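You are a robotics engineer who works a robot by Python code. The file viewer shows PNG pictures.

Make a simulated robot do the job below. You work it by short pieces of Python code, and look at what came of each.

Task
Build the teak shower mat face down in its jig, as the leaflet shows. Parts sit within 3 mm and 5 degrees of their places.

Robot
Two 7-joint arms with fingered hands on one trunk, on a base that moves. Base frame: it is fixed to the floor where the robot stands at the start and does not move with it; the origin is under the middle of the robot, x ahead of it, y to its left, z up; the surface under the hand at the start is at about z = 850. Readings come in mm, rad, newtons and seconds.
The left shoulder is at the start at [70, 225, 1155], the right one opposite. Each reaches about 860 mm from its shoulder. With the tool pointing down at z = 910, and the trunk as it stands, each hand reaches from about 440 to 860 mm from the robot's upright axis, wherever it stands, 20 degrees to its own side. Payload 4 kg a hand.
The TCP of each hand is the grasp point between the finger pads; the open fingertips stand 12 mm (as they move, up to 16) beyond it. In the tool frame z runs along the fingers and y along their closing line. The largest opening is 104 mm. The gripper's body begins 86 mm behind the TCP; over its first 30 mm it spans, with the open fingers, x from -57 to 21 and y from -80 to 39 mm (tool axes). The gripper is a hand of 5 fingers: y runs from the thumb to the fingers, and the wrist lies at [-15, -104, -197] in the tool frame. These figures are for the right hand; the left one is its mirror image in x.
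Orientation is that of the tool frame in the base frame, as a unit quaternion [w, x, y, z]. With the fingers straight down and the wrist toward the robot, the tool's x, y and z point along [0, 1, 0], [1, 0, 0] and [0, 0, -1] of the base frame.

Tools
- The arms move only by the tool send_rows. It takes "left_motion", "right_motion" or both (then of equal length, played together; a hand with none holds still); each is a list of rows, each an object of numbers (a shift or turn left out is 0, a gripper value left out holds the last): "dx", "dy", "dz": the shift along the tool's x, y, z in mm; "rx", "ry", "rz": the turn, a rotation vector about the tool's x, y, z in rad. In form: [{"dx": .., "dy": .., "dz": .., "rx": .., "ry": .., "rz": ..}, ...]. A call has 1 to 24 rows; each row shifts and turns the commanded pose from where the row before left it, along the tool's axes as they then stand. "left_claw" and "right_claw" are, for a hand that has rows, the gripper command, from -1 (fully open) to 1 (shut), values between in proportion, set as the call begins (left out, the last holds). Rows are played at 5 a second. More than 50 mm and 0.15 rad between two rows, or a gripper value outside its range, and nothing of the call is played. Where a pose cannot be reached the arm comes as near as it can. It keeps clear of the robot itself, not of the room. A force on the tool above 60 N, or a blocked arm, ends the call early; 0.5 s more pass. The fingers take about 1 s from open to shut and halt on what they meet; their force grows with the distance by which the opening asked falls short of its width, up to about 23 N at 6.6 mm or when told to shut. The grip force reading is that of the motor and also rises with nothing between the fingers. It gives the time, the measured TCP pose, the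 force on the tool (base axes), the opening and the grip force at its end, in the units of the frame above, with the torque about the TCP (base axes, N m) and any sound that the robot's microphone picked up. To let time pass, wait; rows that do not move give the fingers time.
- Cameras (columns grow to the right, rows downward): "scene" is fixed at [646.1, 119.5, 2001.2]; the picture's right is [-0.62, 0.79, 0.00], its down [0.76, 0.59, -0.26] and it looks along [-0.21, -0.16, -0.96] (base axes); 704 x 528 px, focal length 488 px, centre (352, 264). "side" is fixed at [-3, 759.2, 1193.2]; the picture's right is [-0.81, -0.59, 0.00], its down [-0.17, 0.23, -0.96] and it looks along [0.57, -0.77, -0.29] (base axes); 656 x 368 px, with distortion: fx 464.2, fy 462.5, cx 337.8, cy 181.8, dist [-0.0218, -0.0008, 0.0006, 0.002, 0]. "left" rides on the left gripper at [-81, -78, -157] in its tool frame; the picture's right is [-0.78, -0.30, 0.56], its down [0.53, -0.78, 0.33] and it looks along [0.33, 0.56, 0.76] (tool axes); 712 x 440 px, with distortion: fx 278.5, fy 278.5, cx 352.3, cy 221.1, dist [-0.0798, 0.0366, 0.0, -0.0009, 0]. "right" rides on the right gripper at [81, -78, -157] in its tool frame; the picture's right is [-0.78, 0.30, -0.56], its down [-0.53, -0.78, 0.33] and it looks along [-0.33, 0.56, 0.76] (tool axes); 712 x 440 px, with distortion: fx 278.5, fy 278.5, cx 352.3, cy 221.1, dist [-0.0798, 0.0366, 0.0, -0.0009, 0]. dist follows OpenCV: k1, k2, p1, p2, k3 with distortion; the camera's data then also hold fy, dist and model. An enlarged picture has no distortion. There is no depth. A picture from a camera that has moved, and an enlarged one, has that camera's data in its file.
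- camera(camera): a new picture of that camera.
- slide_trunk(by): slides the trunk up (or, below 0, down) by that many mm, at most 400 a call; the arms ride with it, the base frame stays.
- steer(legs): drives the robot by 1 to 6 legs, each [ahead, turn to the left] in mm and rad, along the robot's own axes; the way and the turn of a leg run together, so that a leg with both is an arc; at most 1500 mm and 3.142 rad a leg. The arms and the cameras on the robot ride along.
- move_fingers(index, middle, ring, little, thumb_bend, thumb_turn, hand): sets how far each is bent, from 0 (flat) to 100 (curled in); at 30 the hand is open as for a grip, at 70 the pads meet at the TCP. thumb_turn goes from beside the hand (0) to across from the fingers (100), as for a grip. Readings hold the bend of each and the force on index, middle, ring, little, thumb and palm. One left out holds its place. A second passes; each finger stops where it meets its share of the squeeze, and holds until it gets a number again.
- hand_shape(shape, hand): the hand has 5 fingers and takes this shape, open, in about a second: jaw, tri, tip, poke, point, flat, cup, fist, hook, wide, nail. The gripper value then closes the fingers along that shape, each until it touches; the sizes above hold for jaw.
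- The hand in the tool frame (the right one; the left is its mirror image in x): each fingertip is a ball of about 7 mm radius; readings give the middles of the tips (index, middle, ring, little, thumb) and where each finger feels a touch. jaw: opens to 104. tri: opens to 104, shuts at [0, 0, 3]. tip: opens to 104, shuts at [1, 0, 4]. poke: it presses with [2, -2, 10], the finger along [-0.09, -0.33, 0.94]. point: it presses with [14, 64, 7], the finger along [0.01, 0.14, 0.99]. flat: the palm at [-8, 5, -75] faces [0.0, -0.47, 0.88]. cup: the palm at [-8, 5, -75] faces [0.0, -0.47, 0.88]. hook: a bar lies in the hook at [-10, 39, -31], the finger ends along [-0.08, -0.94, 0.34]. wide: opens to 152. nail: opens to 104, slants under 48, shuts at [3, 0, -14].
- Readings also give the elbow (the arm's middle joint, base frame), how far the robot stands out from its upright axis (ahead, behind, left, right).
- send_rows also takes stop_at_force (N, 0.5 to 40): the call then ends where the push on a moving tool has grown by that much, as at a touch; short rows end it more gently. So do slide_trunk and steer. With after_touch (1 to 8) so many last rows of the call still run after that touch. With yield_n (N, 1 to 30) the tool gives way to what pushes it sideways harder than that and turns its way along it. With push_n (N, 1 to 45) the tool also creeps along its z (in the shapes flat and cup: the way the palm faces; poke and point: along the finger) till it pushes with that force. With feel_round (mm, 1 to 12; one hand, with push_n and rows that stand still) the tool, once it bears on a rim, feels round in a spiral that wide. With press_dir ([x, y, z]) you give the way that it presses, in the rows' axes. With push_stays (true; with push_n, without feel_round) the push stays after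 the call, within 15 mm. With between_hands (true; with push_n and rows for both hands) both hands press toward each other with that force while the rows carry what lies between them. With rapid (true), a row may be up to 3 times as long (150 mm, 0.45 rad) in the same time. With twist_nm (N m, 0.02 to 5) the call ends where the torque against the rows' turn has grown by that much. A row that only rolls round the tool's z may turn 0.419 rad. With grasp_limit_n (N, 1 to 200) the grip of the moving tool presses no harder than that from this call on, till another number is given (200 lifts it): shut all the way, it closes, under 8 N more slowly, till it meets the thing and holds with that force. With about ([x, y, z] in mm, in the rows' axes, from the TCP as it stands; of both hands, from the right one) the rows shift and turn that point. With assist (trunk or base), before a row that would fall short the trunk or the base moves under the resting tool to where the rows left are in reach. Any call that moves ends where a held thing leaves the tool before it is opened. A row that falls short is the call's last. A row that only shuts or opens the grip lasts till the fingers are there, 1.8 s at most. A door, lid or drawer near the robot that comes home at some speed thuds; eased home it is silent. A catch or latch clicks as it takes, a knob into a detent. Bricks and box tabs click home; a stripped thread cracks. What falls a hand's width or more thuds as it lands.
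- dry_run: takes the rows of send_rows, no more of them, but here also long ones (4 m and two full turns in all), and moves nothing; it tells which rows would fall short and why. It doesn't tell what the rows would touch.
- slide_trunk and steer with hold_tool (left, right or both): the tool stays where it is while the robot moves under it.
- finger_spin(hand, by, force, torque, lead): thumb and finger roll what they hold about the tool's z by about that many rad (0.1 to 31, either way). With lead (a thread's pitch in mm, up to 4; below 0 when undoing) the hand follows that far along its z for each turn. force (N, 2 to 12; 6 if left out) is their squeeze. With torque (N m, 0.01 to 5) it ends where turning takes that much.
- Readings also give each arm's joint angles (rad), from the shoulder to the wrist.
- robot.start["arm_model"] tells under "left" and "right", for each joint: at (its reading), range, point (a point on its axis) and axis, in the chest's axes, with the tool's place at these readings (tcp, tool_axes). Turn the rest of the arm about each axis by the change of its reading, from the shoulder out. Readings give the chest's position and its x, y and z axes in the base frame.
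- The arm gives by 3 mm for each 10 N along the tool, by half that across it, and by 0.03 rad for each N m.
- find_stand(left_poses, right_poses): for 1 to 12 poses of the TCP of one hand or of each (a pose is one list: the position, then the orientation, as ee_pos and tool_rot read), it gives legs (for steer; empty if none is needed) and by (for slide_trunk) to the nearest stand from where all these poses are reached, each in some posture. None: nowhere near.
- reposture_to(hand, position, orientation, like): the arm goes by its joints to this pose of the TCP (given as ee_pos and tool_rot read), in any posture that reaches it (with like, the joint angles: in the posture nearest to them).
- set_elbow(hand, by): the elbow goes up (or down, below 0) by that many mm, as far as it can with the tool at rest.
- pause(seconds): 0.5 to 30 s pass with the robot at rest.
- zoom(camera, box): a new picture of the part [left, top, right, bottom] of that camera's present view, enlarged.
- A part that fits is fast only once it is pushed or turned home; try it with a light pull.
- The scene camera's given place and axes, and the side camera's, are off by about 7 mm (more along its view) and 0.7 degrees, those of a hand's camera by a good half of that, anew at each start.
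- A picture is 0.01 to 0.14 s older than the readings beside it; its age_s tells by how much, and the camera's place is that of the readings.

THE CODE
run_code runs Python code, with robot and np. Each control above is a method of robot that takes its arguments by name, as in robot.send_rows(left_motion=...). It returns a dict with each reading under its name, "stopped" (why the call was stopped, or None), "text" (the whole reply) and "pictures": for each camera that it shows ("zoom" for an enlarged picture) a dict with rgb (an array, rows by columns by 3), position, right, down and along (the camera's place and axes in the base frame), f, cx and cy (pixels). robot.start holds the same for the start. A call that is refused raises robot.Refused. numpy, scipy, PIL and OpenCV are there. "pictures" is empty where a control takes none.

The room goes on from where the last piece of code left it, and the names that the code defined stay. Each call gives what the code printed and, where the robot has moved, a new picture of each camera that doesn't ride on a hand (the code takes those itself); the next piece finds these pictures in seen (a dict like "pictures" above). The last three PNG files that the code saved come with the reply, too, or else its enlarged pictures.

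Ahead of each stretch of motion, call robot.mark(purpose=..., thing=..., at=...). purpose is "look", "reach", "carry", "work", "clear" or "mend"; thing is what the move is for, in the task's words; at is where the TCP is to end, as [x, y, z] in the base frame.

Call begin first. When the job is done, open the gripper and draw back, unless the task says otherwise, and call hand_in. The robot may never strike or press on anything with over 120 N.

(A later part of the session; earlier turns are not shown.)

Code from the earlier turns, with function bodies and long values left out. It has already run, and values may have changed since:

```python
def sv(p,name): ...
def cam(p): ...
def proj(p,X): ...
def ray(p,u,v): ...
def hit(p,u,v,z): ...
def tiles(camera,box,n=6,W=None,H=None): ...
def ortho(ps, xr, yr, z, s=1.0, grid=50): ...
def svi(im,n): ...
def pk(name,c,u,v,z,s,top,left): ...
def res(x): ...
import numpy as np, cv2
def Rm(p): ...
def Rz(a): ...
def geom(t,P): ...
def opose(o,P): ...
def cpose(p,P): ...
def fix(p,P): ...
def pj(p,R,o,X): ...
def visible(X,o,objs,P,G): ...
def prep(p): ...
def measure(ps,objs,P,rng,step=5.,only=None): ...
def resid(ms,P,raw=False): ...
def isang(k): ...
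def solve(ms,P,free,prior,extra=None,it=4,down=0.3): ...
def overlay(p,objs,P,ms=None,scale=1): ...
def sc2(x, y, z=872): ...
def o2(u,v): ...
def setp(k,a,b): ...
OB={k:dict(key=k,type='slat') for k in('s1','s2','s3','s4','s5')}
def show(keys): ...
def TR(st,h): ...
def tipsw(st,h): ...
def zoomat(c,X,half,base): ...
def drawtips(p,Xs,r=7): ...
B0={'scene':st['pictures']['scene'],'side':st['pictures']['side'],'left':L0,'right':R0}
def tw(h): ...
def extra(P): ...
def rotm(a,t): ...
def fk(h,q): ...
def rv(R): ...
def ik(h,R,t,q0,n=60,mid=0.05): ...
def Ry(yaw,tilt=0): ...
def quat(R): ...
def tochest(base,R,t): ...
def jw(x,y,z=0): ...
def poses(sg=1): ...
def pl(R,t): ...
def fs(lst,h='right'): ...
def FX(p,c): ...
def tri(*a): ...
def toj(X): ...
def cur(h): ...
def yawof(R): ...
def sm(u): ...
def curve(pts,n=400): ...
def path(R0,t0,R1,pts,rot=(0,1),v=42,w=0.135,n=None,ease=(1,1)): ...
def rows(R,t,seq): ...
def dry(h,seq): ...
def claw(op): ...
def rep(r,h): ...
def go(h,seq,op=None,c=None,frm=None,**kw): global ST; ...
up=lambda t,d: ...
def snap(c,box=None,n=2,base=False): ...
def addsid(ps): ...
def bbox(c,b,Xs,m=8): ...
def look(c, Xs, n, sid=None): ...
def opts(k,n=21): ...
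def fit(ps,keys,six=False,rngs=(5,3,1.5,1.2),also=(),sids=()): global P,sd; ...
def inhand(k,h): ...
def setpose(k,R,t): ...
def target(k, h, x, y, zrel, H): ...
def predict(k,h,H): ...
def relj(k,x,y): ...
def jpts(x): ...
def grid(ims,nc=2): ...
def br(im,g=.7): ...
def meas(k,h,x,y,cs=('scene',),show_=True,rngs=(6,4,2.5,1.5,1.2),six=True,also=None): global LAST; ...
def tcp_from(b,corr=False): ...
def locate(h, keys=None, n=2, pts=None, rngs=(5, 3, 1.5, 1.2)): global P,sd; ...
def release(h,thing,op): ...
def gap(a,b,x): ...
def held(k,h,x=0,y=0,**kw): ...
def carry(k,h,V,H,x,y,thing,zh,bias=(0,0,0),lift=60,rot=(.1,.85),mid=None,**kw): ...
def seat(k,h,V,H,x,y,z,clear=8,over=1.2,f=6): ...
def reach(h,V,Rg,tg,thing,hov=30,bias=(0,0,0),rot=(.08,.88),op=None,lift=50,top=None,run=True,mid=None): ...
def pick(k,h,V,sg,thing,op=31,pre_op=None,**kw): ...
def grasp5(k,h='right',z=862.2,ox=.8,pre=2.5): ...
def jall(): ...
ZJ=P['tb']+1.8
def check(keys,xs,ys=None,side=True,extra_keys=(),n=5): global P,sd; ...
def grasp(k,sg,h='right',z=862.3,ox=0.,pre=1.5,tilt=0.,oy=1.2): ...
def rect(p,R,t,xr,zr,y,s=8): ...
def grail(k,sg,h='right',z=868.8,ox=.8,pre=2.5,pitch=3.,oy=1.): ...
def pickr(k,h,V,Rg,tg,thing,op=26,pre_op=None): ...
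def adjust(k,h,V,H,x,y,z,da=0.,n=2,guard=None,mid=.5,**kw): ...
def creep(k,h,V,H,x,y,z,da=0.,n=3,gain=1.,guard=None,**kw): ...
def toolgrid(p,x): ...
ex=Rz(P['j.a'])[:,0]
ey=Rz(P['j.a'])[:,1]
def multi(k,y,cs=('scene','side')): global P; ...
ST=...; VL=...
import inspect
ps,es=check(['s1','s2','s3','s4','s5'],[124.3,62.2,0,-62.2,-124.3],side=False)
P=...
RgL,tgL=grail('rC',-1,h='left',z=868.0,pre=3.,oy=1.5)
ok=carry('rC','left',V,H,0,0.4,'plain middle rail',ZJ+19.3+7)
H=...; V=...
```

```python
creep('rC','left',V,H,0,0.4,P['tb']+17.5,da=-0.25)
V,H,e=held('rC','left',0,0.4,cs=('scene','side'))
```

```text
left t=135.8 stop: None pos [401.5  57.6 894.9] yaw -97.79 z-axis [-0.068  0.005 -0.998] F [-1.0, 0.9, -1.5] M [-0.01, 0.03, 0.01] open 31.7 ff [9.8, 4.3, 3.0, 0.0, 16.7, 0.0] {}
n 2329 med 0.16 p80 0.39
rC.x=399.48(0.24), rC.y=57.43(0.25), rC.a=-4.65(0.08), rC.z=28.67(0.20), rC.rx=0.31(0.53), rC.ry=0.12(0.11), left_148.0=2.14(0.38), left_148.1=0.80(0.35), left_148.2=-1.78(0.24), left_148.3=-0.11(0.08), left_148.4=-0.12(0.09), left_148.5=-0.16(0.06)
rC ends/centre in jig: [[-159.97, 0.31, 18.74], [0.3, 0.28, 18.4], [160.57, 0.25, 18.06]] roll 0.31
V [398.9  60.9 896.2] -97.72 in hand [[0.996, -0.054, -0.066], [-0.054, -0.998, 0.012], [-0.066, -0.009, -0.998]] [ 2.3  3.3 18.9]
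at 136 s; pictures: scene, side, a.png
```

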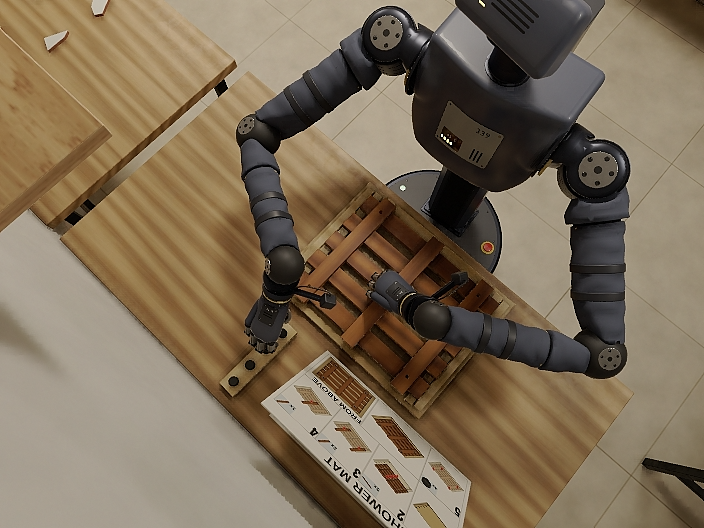

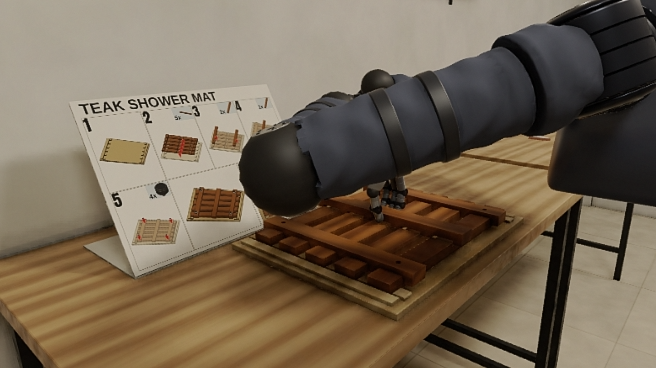

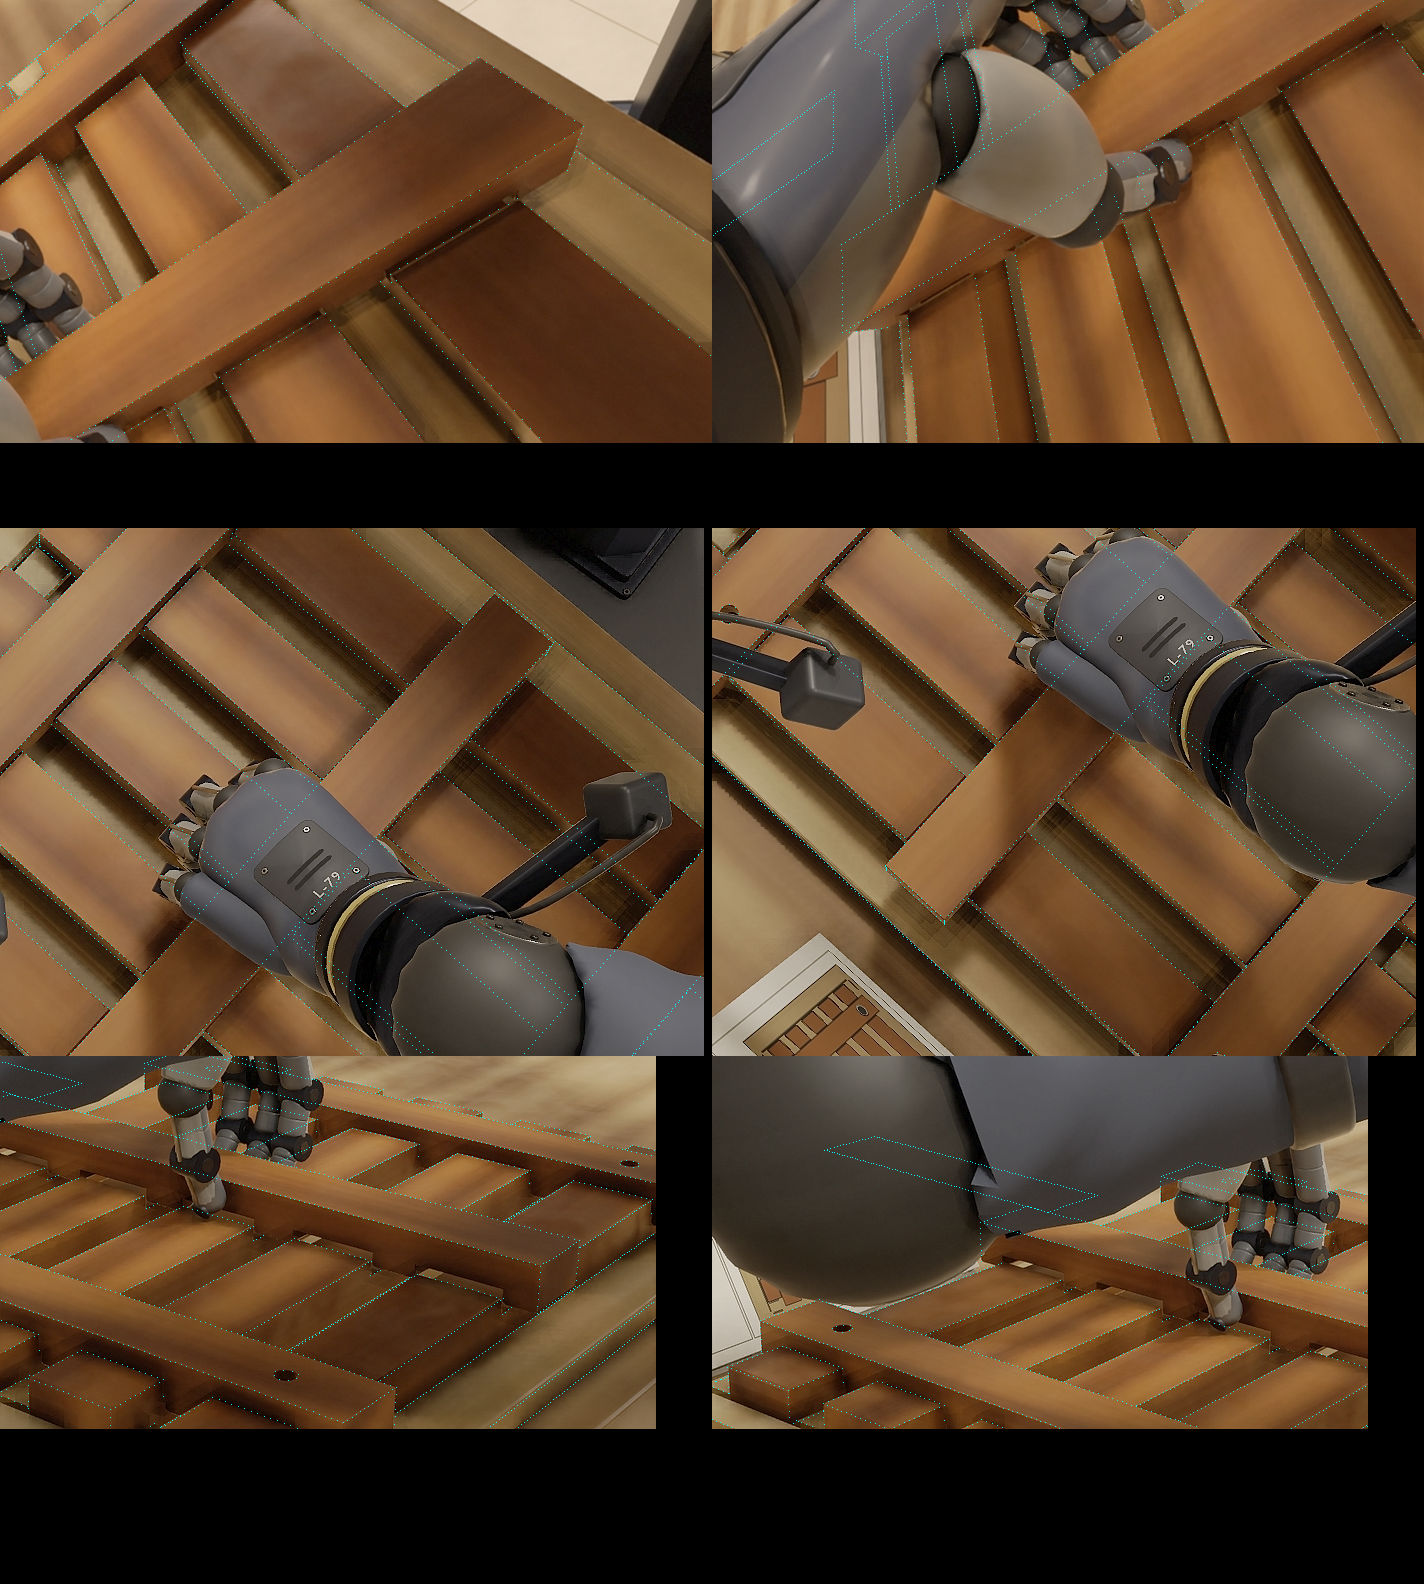

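```python
creep('rC','left',V,H,0,0.45,P['tb']+14.8,da=-0.2,n=2,guard=8)
V,H,e=held('rC','left',0,0.4,cs=('scene','side'))
```

```text
left t=136.7 stop: None pos [400.1  56.4 893. ] yaw -97.79 z-axis [-0.06   0.    -0.998] F [-0.9, 0.7, 3.8] M [0.02, 0.0, 0.01] open 31.8 ff [9.5, 6.3, 2.8, 0.1, 20.1, 0.1] {}
n 2316 med 0.17 p80 0.42
rC.x=399.23(0.25), rC.y=58.00(0.25), rC.a=-4.74(0.08), rC.z=27.72(0.21), rC.rx=-0.30(0.52), rC.ry=-0.12(0.12), left_151.0=1.33(0.38), left_151.1=0.26(0.35), left_151.2=-1.64(0.24), left_151.3=-0.06(0.08), left_151.4=-0.18(0.09), left_151.5=-0.14(0.06)
rC ends/centre in jig: [[-160.27, 1.1, 17.11], [0.0, 0.83, 17.45], [160.28, 0.56, 17.79]] roll -0.30
V [398.4  61.5 895.1] -97.64 in hand [[0.997, -0.051, -0.062], [-0.051, -0.999, 0.008], [-0.063, -0.004, -0.998]] [ 2.4  3.2 18.8]
at 137 s; pictures: scene, side, a.png
```

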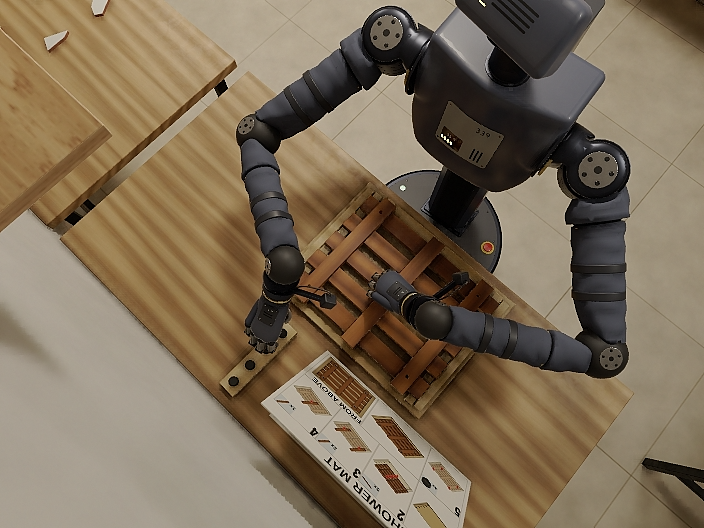

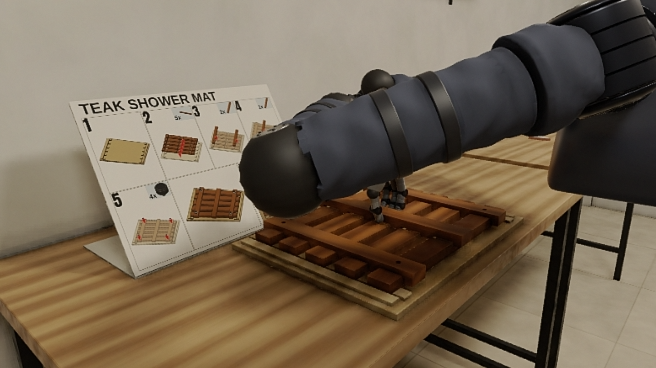

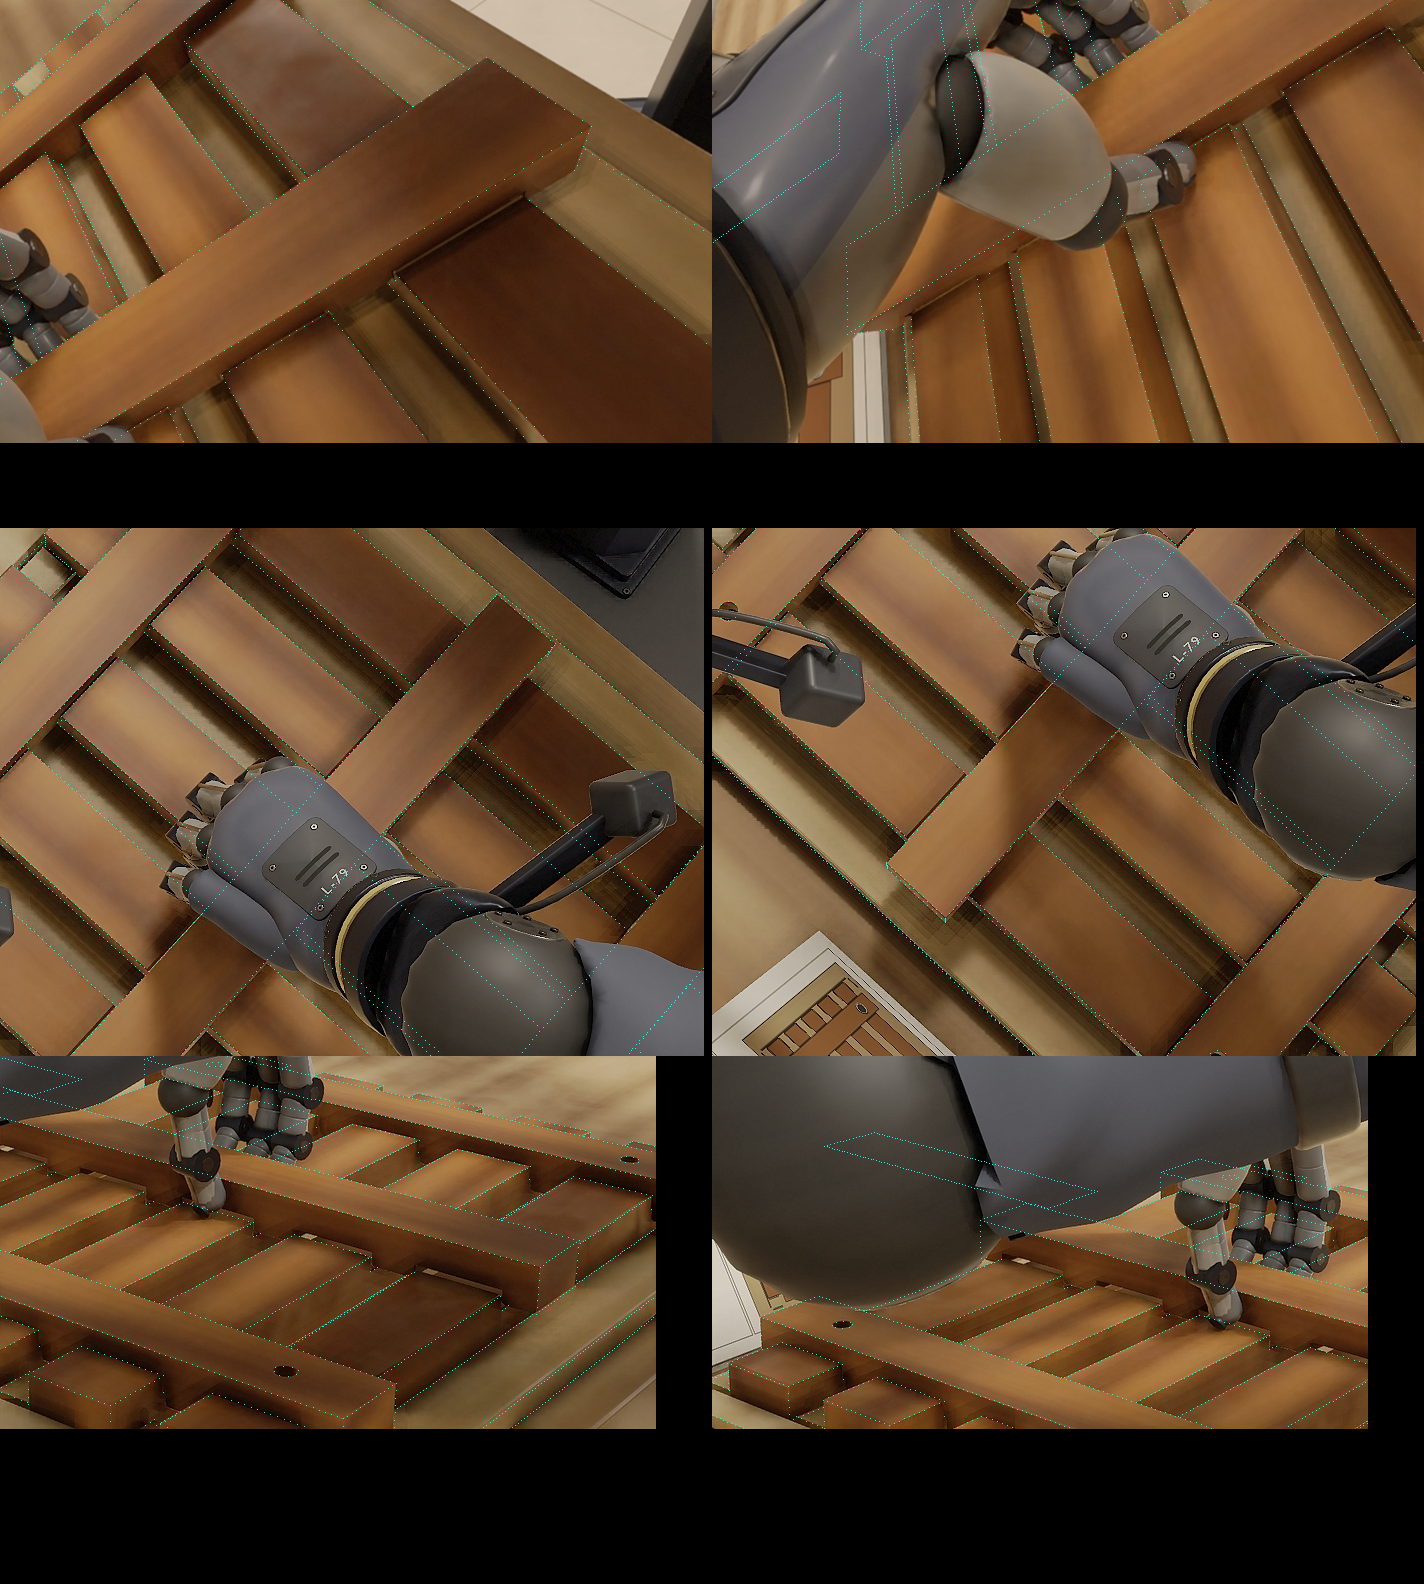

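```python
release('left','plain middle rail',42)
e=multi('rC',0)
```

```text
left t=138.8 stop: None pos [400.1  56.3 893.2] yaw -97.79 z-axis [-0.06  -0.002 -0.998] F [0.1, -0.5, 0.5] M [0.03, 0.02, -0.02] open 41.5 ff [0.3, 0.1, 0.1, 0.0, 0.3, 0.0] {}
146 rC ends/centre in jig: [[-160.35, 2.63, 11.91], [-0.08, 3.43, 12.03], [160.19, 4.23, 12.16]] roll 11.02
86 rC ends/centre in jig: [[-160.09, 0.55, 13.57], [0.18, 1.21, 13.81], [160.45, 1.86, 14.05]] roll 4.88
146 rC ends/centre in jig: [[-160.35, 2.63, 11.91], [-0.08, 3.43, 12.04], [160.19, 4.23, 12.16]] roll 11.02
146 rC ends/centre in jig: [[-160.35, 2.64, 11.91], [-0.08, 3.43, 12.03], [160.19, 4.23, 12.16]] roll 11.02
rC ends/centre in jig: [[-160.35, 2.63, 11.91], [-0.08, 3.43, 12.03], [160.19, 4.23, 12.16]] roll 11.02
at 139 s; pictures: scene, side, a.png
```

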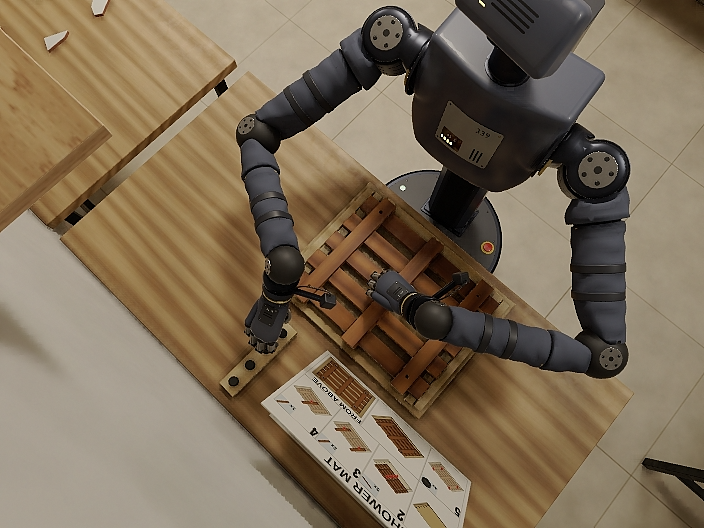

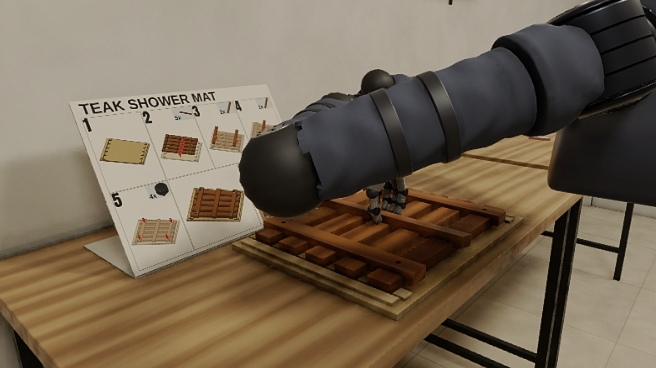

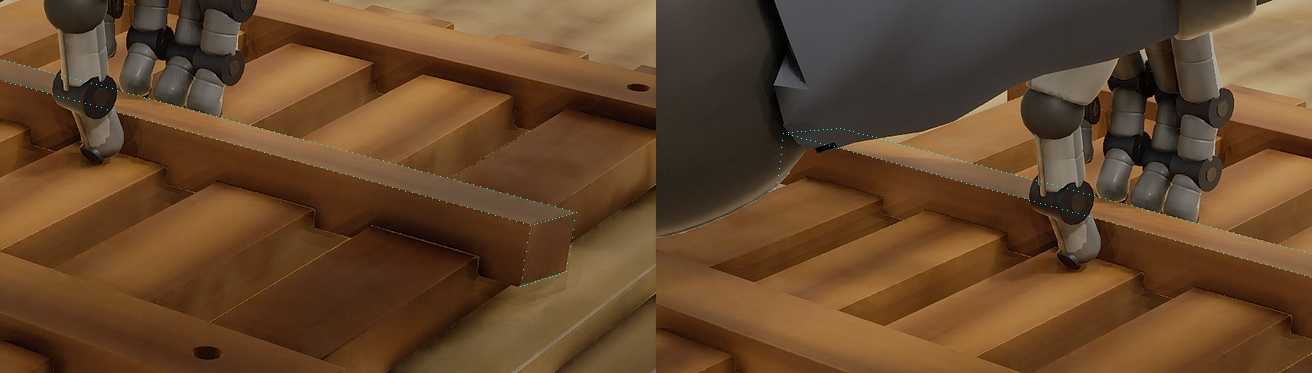

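```python
b,q=look('left',opts('rC'),2)
ims=[zoomat('side',jw(x,17,P['z0']+P['tb']+20),14,B0['side']) for x in(-124,-62,62)]
print(type(ims[0]))
svi(br(grid([p['rgb'] for p in q])),'a.png')
svi(br(grid([p['rgb'] if isinstance(p,dict) else p for p in ims])),'b.png')
print({k:round(v,2) for k,v in P.items() if '.' not in k})
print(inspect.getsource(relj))
```

```text
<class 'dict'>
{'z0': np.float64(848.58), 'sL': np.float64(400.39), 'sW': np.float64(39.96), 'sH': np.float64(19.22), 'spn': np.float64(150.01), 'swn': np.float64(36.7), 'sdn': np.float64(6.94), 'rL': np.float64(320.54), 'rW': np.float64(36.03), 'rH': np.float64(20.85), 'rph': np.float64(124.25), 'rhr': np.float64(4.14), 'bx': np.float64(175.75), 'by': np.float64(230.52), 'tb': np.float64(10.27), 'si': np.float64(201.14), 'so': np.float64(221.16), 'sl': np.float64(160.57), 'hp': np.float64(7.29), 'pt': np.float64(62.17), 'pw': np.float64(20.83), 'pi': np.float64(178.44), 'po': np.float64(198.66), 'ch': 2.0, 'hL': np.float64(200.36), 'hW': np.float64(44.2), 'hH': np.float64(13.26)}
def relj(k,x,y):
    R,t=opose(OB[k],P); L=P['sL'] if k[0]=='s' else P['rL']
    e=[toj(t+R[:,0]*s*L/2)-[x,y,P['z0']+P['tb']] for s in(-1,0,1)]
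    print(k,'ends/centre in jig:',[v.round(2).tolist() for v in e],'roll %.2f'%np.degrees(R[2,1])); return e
at 139 s; pictures: a.png, b.png
```

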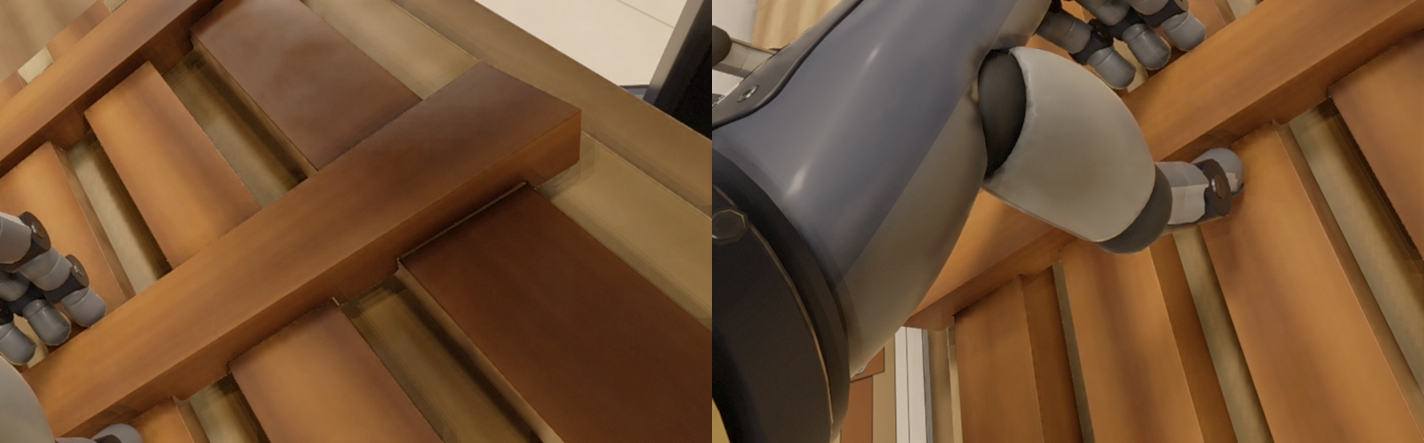

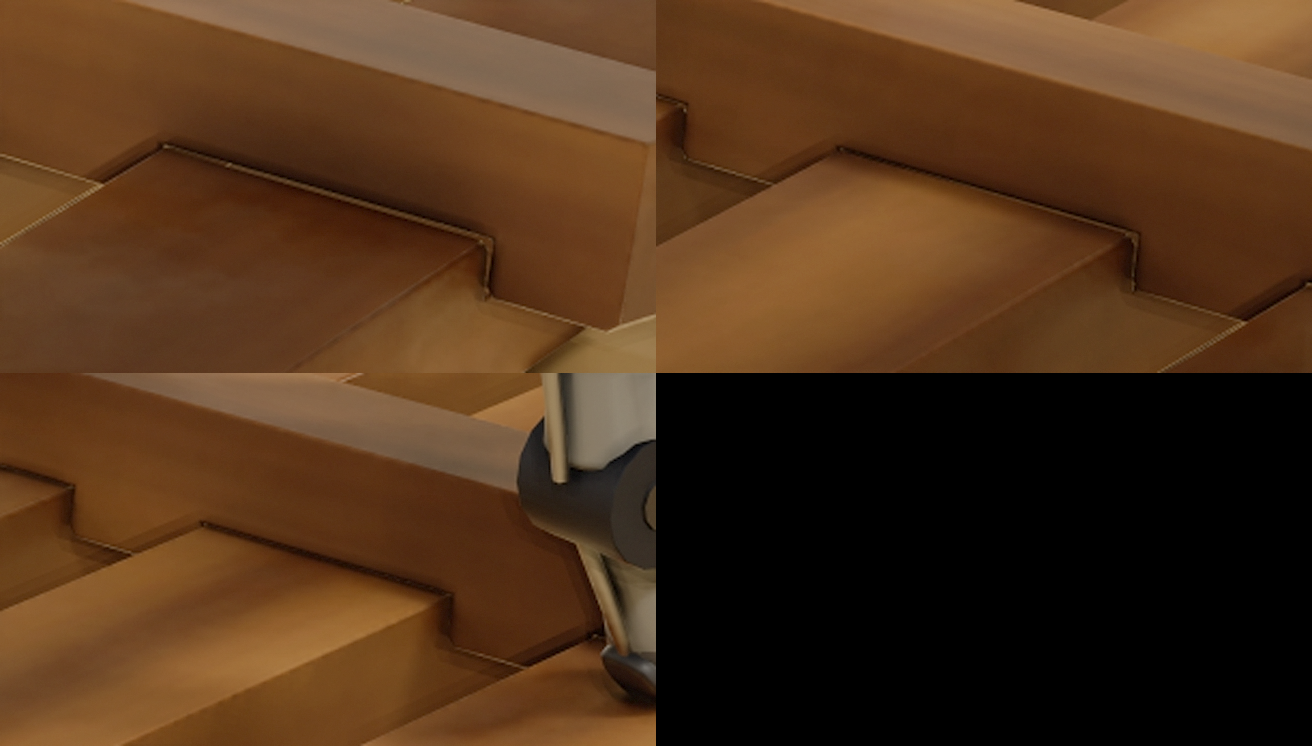

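```python
V,H,e=held('rC','left',0,0,cs=('scene','side'),rngs=(3,2,1.5,1.2))
R,t=opose(OB['rC'],P)
for x in(124.3,62.2,0,-62.2,-124.3):
    s=np.sign(R[:,0]@ex)
    f=lambda y,z:(toj(t+R@np.array([x*s,y*s,z]))-[0,0,P['z0']+P['tb']])[1:].round(2)
    print(x,'roofL',f(18.0,5.9),'roofR',f(-18,5.9),'topL',f(18,20.85),'topR',f(-18,20.85))
print(tipsw(ST,'left'))
print([toj(V[0]@np.array(p)+V[1]).round(1)-[0,0,P['z0']+P['tb']] for p in ST['left_fingertips']])
print(len(ps),[p['f'] for p in ps])
```

```text
n 2316 med 0.17 p80 0.39
rC.x=399.30(0.24), rC.y=60.18(0.23), rC.a=-4.32(0.09), rC.z=22.32(0.18), rC.rx=11.15(0.40), rC.ry=-0.04(0.10), left_157.0=1.91(0.38), left_157.1=0.08(0.36), left_157.2=-2.46(0.24), left_157.3=-0.18(0.08), left_157.4=-0.14(0.09), left_157.5=-0.13(0.06)
rC ends/centre in jig: [[-160.37, 2.52, 11.95], [-0.1, 3.41, 12.05], [160.17, 4.3, 12.16]] roll 11.08
V [398.4  61.3 895.3] -97.73 in hand [[0.996, -0.071, -0.049], [-0.059, -0.977, 0.206], [-0.062, -0.202, -0.977]] [ 2.5  0.6 24.3]
124.3 roofL [20.62 21.4 ] roofR [-14.7   14.44] topL [17.72 36.07] topR [-17.6   29.11]
62.2 roofL [20.27 21.36] roofR [-15.05  14.4 ] topL [17.38 36.03] topR [-17.94  29.07]
0 roofL [19.93 21.32] roofR [-15.39  14.36] topL [17.04 35.99] topR [-18.28  29.03]
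-62.2 roofL [19.58 21.28] roofR [-15.73  14.32] topL [16.69 35.95] topR [-18.63  28.99]
-124.3 roofL [19.24 21.24] roofR [-16.08  14.28] topL [16.35 35.91] topR [-18.97  28.94]
[[390.27155957  29.65059617 889.83681186]
 [407.40149168  26.70946133 890.51146125]
 [424.24725724  24.41804947 891.70293695]
 [440.10906335  25.19175863 903.16655248]
 [403.46958607  83.46859522 890.54042792]]
[array([ -8.7      , -23.       ,  33.1555306]), array([  8.6      , -24.5      ,  33.7555306]), array([ 25.6      , -25.4      ,  34.9555306]), array([ 41.4      , -23.3      ,  46.3555306]), array([ 0.       , 31.8      , 33.6555306])]
7 [2431.9, 2431.9, 2437.7, 2455.1, 2431.9, 2437.7, 2431.9]
at 139 s; pictures: a.png
```

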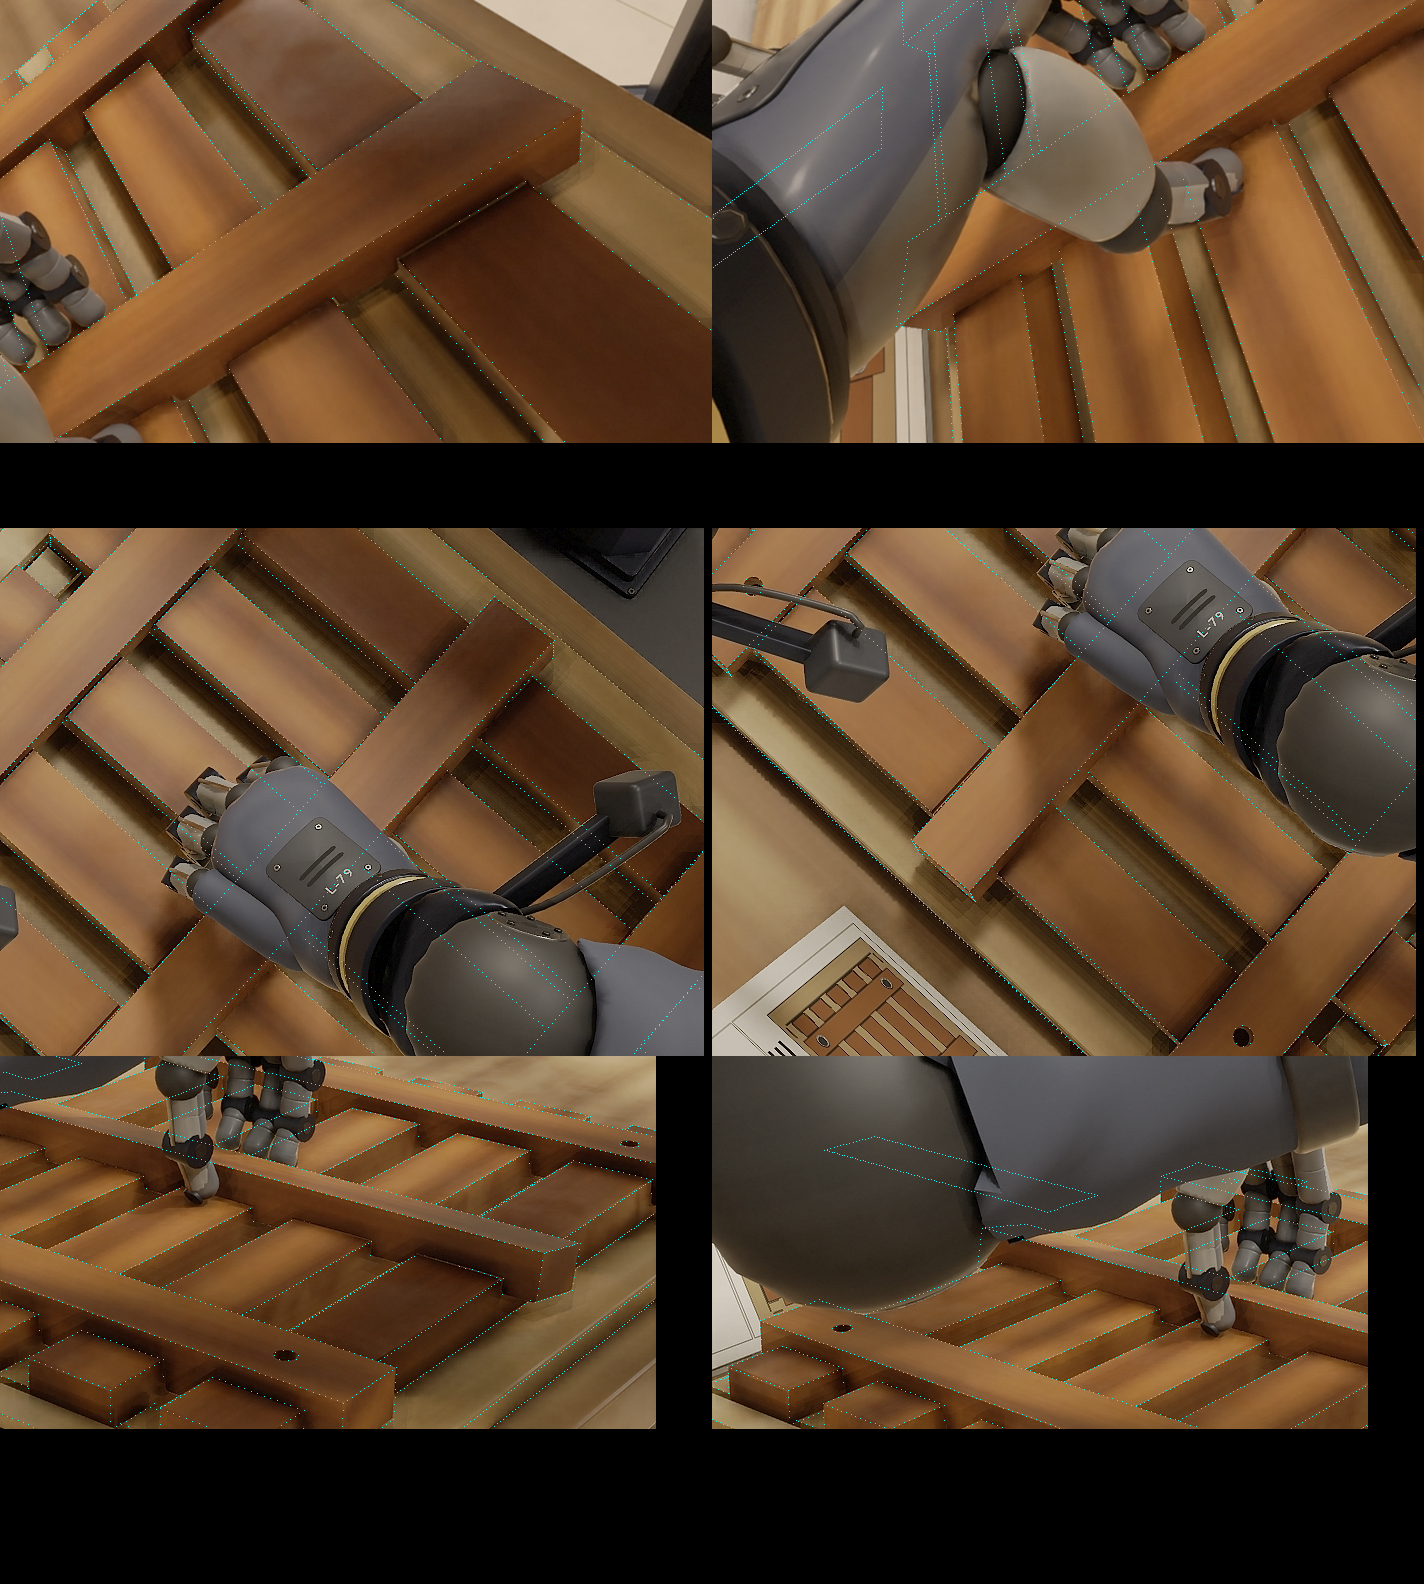

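```python
import cv2
outs=[]
for x in(124.3,0,-124.3):
    X=jw(x,0,P['z0']+P['tb']+21)
    best=None
    for p in ps:
        uv=pj(p,*cpose(p,P),X[None])[0]; h_,w_=p['rgb'].shape[:2]
        m=min(uv[0],uv[1],w_-uv[0],h_-uv[1])
        if best is None or m>best[0]: best=(m,p,uv)
    m,p,uv=best; print(m,uv)
    gx,gy=np.meshgrid(np.arange(-30,30,.125),np.arange(-30,30,.125))
    W=jw(0,0,P['z0']+P['tb']+21)+ (x-gy)[...,None]*ex + (-gx)[...,None]*ey
    u=pj(p,*cpose(p,P),W.reshape(-1,3)).reshape(*gx.shape,2).astype(np.float32)
    outs.append(cv2.remap(p['rgb'],u[...,0],u[...,1],cv2.INTER_CUBIC))
svi(br(np.concatenate(outs,1)),'c.png')
```

```text
121.5491235001262 [121.5491235  203.67402609]
208.33771487349634 [495.66228513 303.53070687]
149.56505515546723 [198.94106219 149.56505516]
at 139 s; pictures: c.png
```

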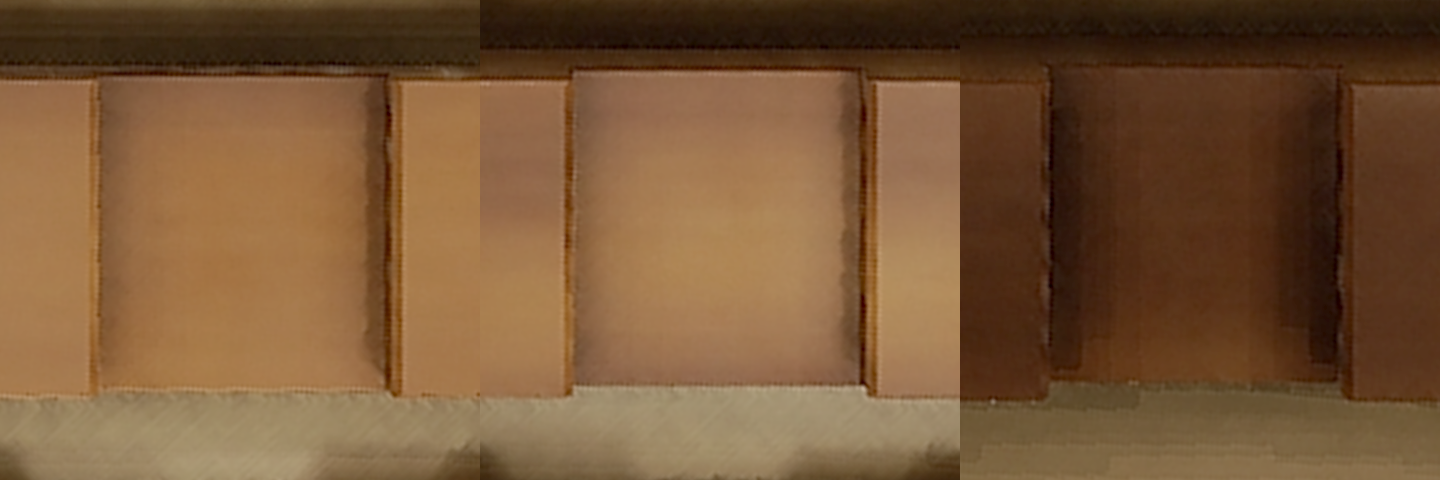

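```python
R0,t0=V
te=t0-ey*9.6+[0,0,.6]
robot.mark(purpose='mend',thing='plain middle rail',at=[float(v) for v in te])
go('left',[(R0,t0-ey*5+[0,0,.6]),(R0,te)],frm=V,stop_at_force=5)
print(ST.get('left_touch'),ST.get('sound'))
e=multi('rC',0)
```

```text
left t=139.8 stop: stopped in row 2 (left hand): the force on the tool changed by as much as was asked; the commanded pose now lies on the row's line, as far along as the tool got pos [401.6  52.4 893.9] yaw -97.78 z-axis [-0.06  -0.004 -0.998] F [-0.1, 0.2, 3.5] M [0.1, -0.03, 0.04] open 42.6 ff [0.0, 0.1, 0.0, 0.1, 3.6, 0.0] {}
[None, None, None, None, [-1.2, -27.7, 9.8]] None
82 rC ends/centre in jig: [[-160.88, -3.34, 6.5], [-0.6, -3.82, 6.59], [159.67, -4.31, 6.68]] roll -4.69
109 rC ends/centre in jig: [[-160.2, 1.54, 11.66], [0.07, 0.84, 11.77], [160.34, 0.14, 11.89]] roll 7.63
150 rC ends/centre in jig: [[-160.24, 2.12, 11.31], [0.02, 1.38, 11.29], [160.29, 0.64, 11.27]] roll 9.27
150 rC ends/centre in jig: [[-160.25, 2.12, 11.31], [0.02, 1.38, 11.29], [160.29, 0.64, 11.27]] roll 9.27
rC ends/centre in jig: [[-160.25, 2.12, 11.31], [0.02, 1.38, 11.29], [160.29, 0.64, 11.27]] roll 9.27
at 140 s; pictures: scene, side, a.png
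```

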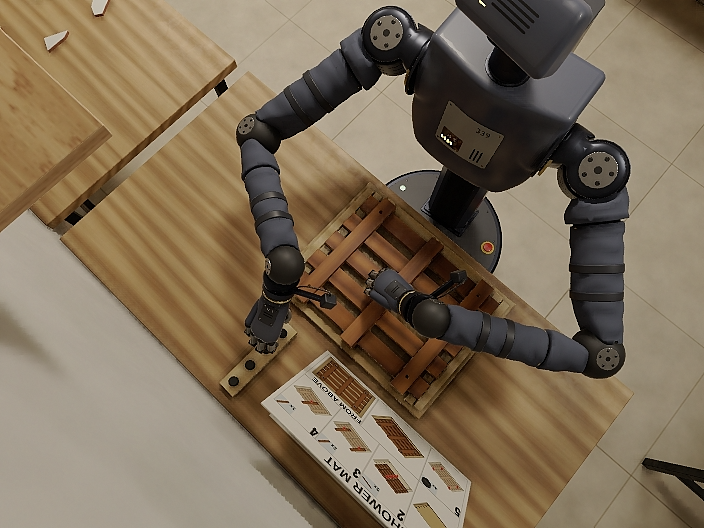

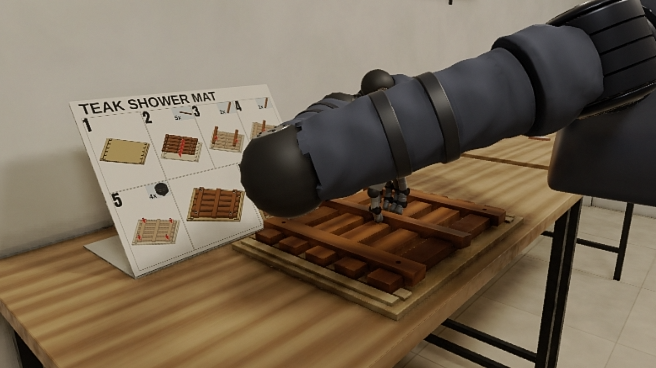

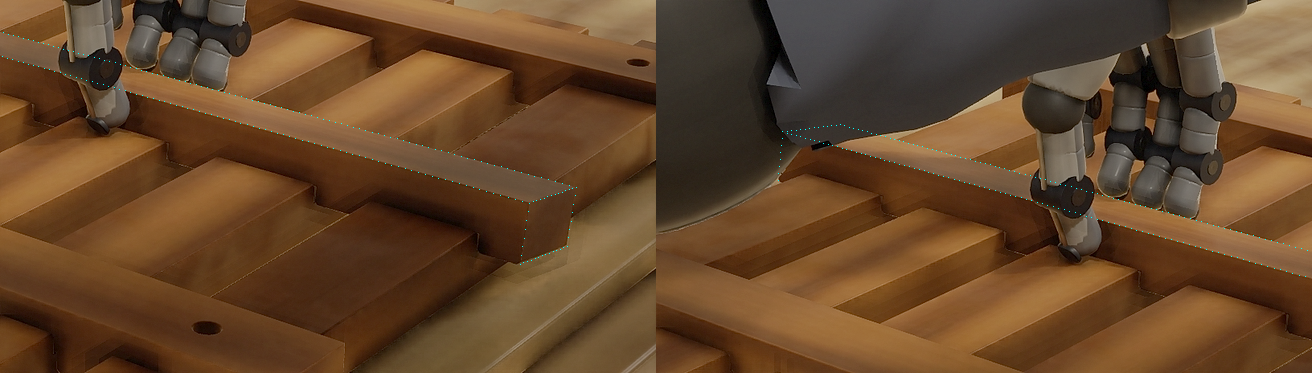

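```python
V,H,e=held('rC','left',0,0,cs=('scene','side'),rngs=(3,2,1.5,1.2),show_=False)
R0,t0=V
th=toj(R0@np.array(ST['left_fingertips'][4])+t0)-[0,0,P['z0']+P['tb']]; print('thumb',th)
te=t0+ey*(9-th[1])+[0,0,19]
robot.mark(purpose='mend',thing='plain middle rail',at=[float(v) for v in up(te,-12)])
go('left',[(R0,t0+ey*2+[0,0,2]),(R0,t0+ey*2+[0,0,17]),(R0,te)],frm=V)
e=multi('rC',0)
```

```text
n 2426 med 0.17 p80 0.38
rC.x=399.22(0.23), rC.y=58.09(0.21), rC.a=-4.89(0.08), rC.z=21.56(0.17), rC.rx=9.35(0.39), rC.ry=0.02(0.10), left_162.0=2.13(0.40), left_162.1=0.44(0.37), left_162.2=-1.35(0.24), left_162.3=-0.11(0.08), left_162.4=-0.06(0.10), left_162.5=-0.15(0.06)
rC ends/centre in jig: [[-160.28, 2.01, 11.36], [-0.01, 1.32, 11.29], [160.26, 0.64, 11.23]] roll 9.31
V [398.5  56.2 895. ] -97.72 in hand [[0.997, -0.059, -0.05], [-0.049, -0.983, 0.175], [-0.06, -0.172, -0.983]] [ 1.9 -2.3 24.8]
thumb [ 0.90868423 26.27488961 34.09589114]
left t=140.9 stop: None pos [400.5  35.  909.5] yaw -97.79 z-axis [-0.064  0.    -0.998] F [0.1, -0.4, 0.3] M [-0.01, 0.04, 0.01] open 42.4 ff [0.0, 0.0, 0.0, 0.1, 0.0, 0.1] {}
98 rC ends/centre in jig: [[-160.57, 0.6, 8.26], [-0.3, 0.07, 8.32], [159.97, -0.47, 8.39]] roll -4.57
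93 rC ends/centre in jig: [[-160.21, 0.2, 13.14], [0.06, -0.48, 13.13], [160.33, -1.16, 13.13]] roll 3.23
176 rC ends/centre in jig: [[-160.3, 2.07, 11.28], [-0.03, 1.32, 11.23], [160.24, 0.58, 11.18]] roll 9.21
176 rC ends/centre in jig: [[-160.3, 2.07, 11.28], [-0.03, 1.32, 11.23], [160.24, 0.58, 11.19]] roll 9.21
rC ends/centre in jig: [[-160.3, 2.07, 11.28], [-0.03, 1.32, 11.23], [160.24, 0.58, 11.19]] roll 9.21
at 141 s; pictures: scene, side, a.png
```

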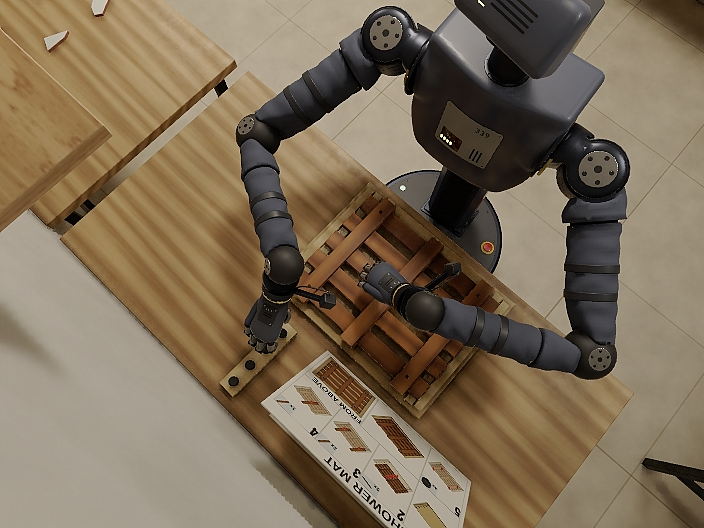

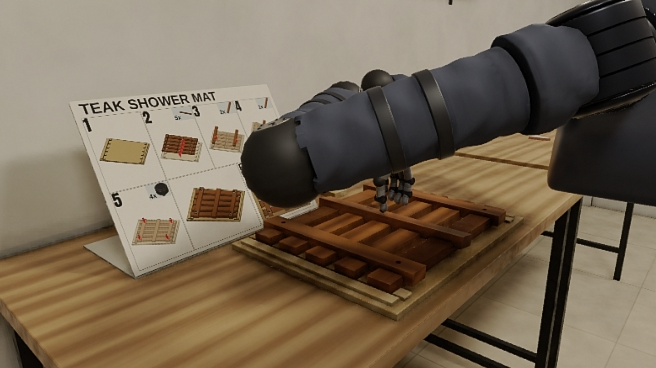

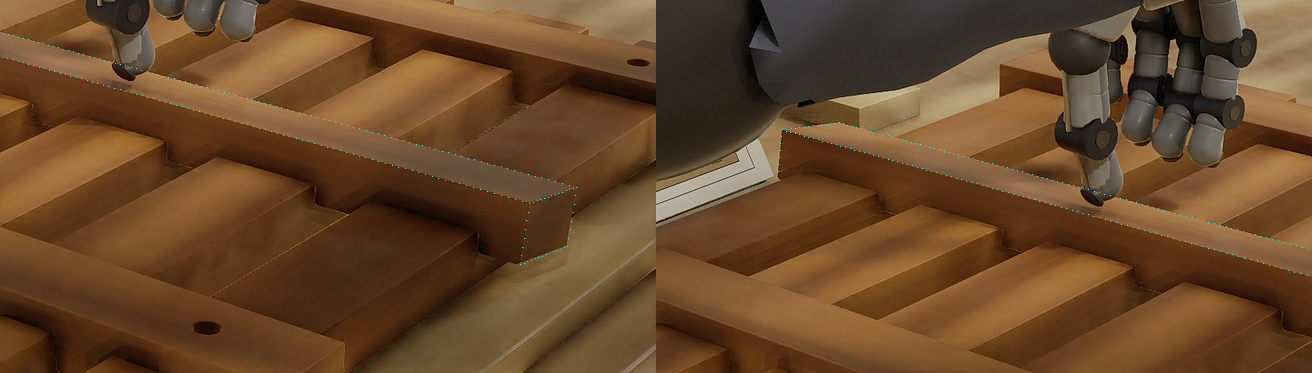

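```python
t1=te.copy()
go('left',[(R0,t1+[0,0,-7]),(R0,t1-ey*1.5+[0,0,-16.5])],frm=(R0,t1),stop_at_force=14)
print(ST.get('left_touch'),[l for l in ST['text'].split('\n') if 'sound' in l or 'heard' in l])
e=multi('rC',0)
```

```text
left t=142.4 stop: stopped in row 2 (left hand): the force on the tool changed by as much as was asked; the commanded pose now lies on the row's line, as far along as the tool got pos [399.6  33.8 903.2] yaw -97.67 z-axis [-0.064  0.    -0.998] F [-0.1, 0.6, 3.3] M [0.09, -0.02, 0.01] open 41.2 ff [0.0, 0.0, 0.1, 0.0, 2.8, 0.0] {}
[None, None, None, None, [0.6, -32.4, 12.2]] []
157 rC ends/centre in jig: [[-160.35, 0.75, 8.29], [-0.08, 0.04, 8.24], [160.19, -0.67, 8.19]] roll 0.01
79 rC ends/centre in jig: [[-160.75, 1.59, 16.83], [-0.49, 0.61, 15.12], [159.77, -0.37, 13.4]] roll -0.21
159 rC ends/centre in jig: [[-160.35, 0.75, 8.29], [-0.08, 0.03, 8.23], [160.18, -0.69, 8.18]] roll 0.01
158 rC ends/centre in jig: [[-160.36, 0.75, 8.29], [-0.09, 0.03, 8.23], [160.18, -0.69, 8.18]] roll 0.01
rC ends/centre in jig: [[-160.35, 0.75, 8.29], [-0.08, 0.03, 8.23], [160.18, -0.69, 8.18]] roll 0.01
at 142 s; pictures: scene, side, a.png
```

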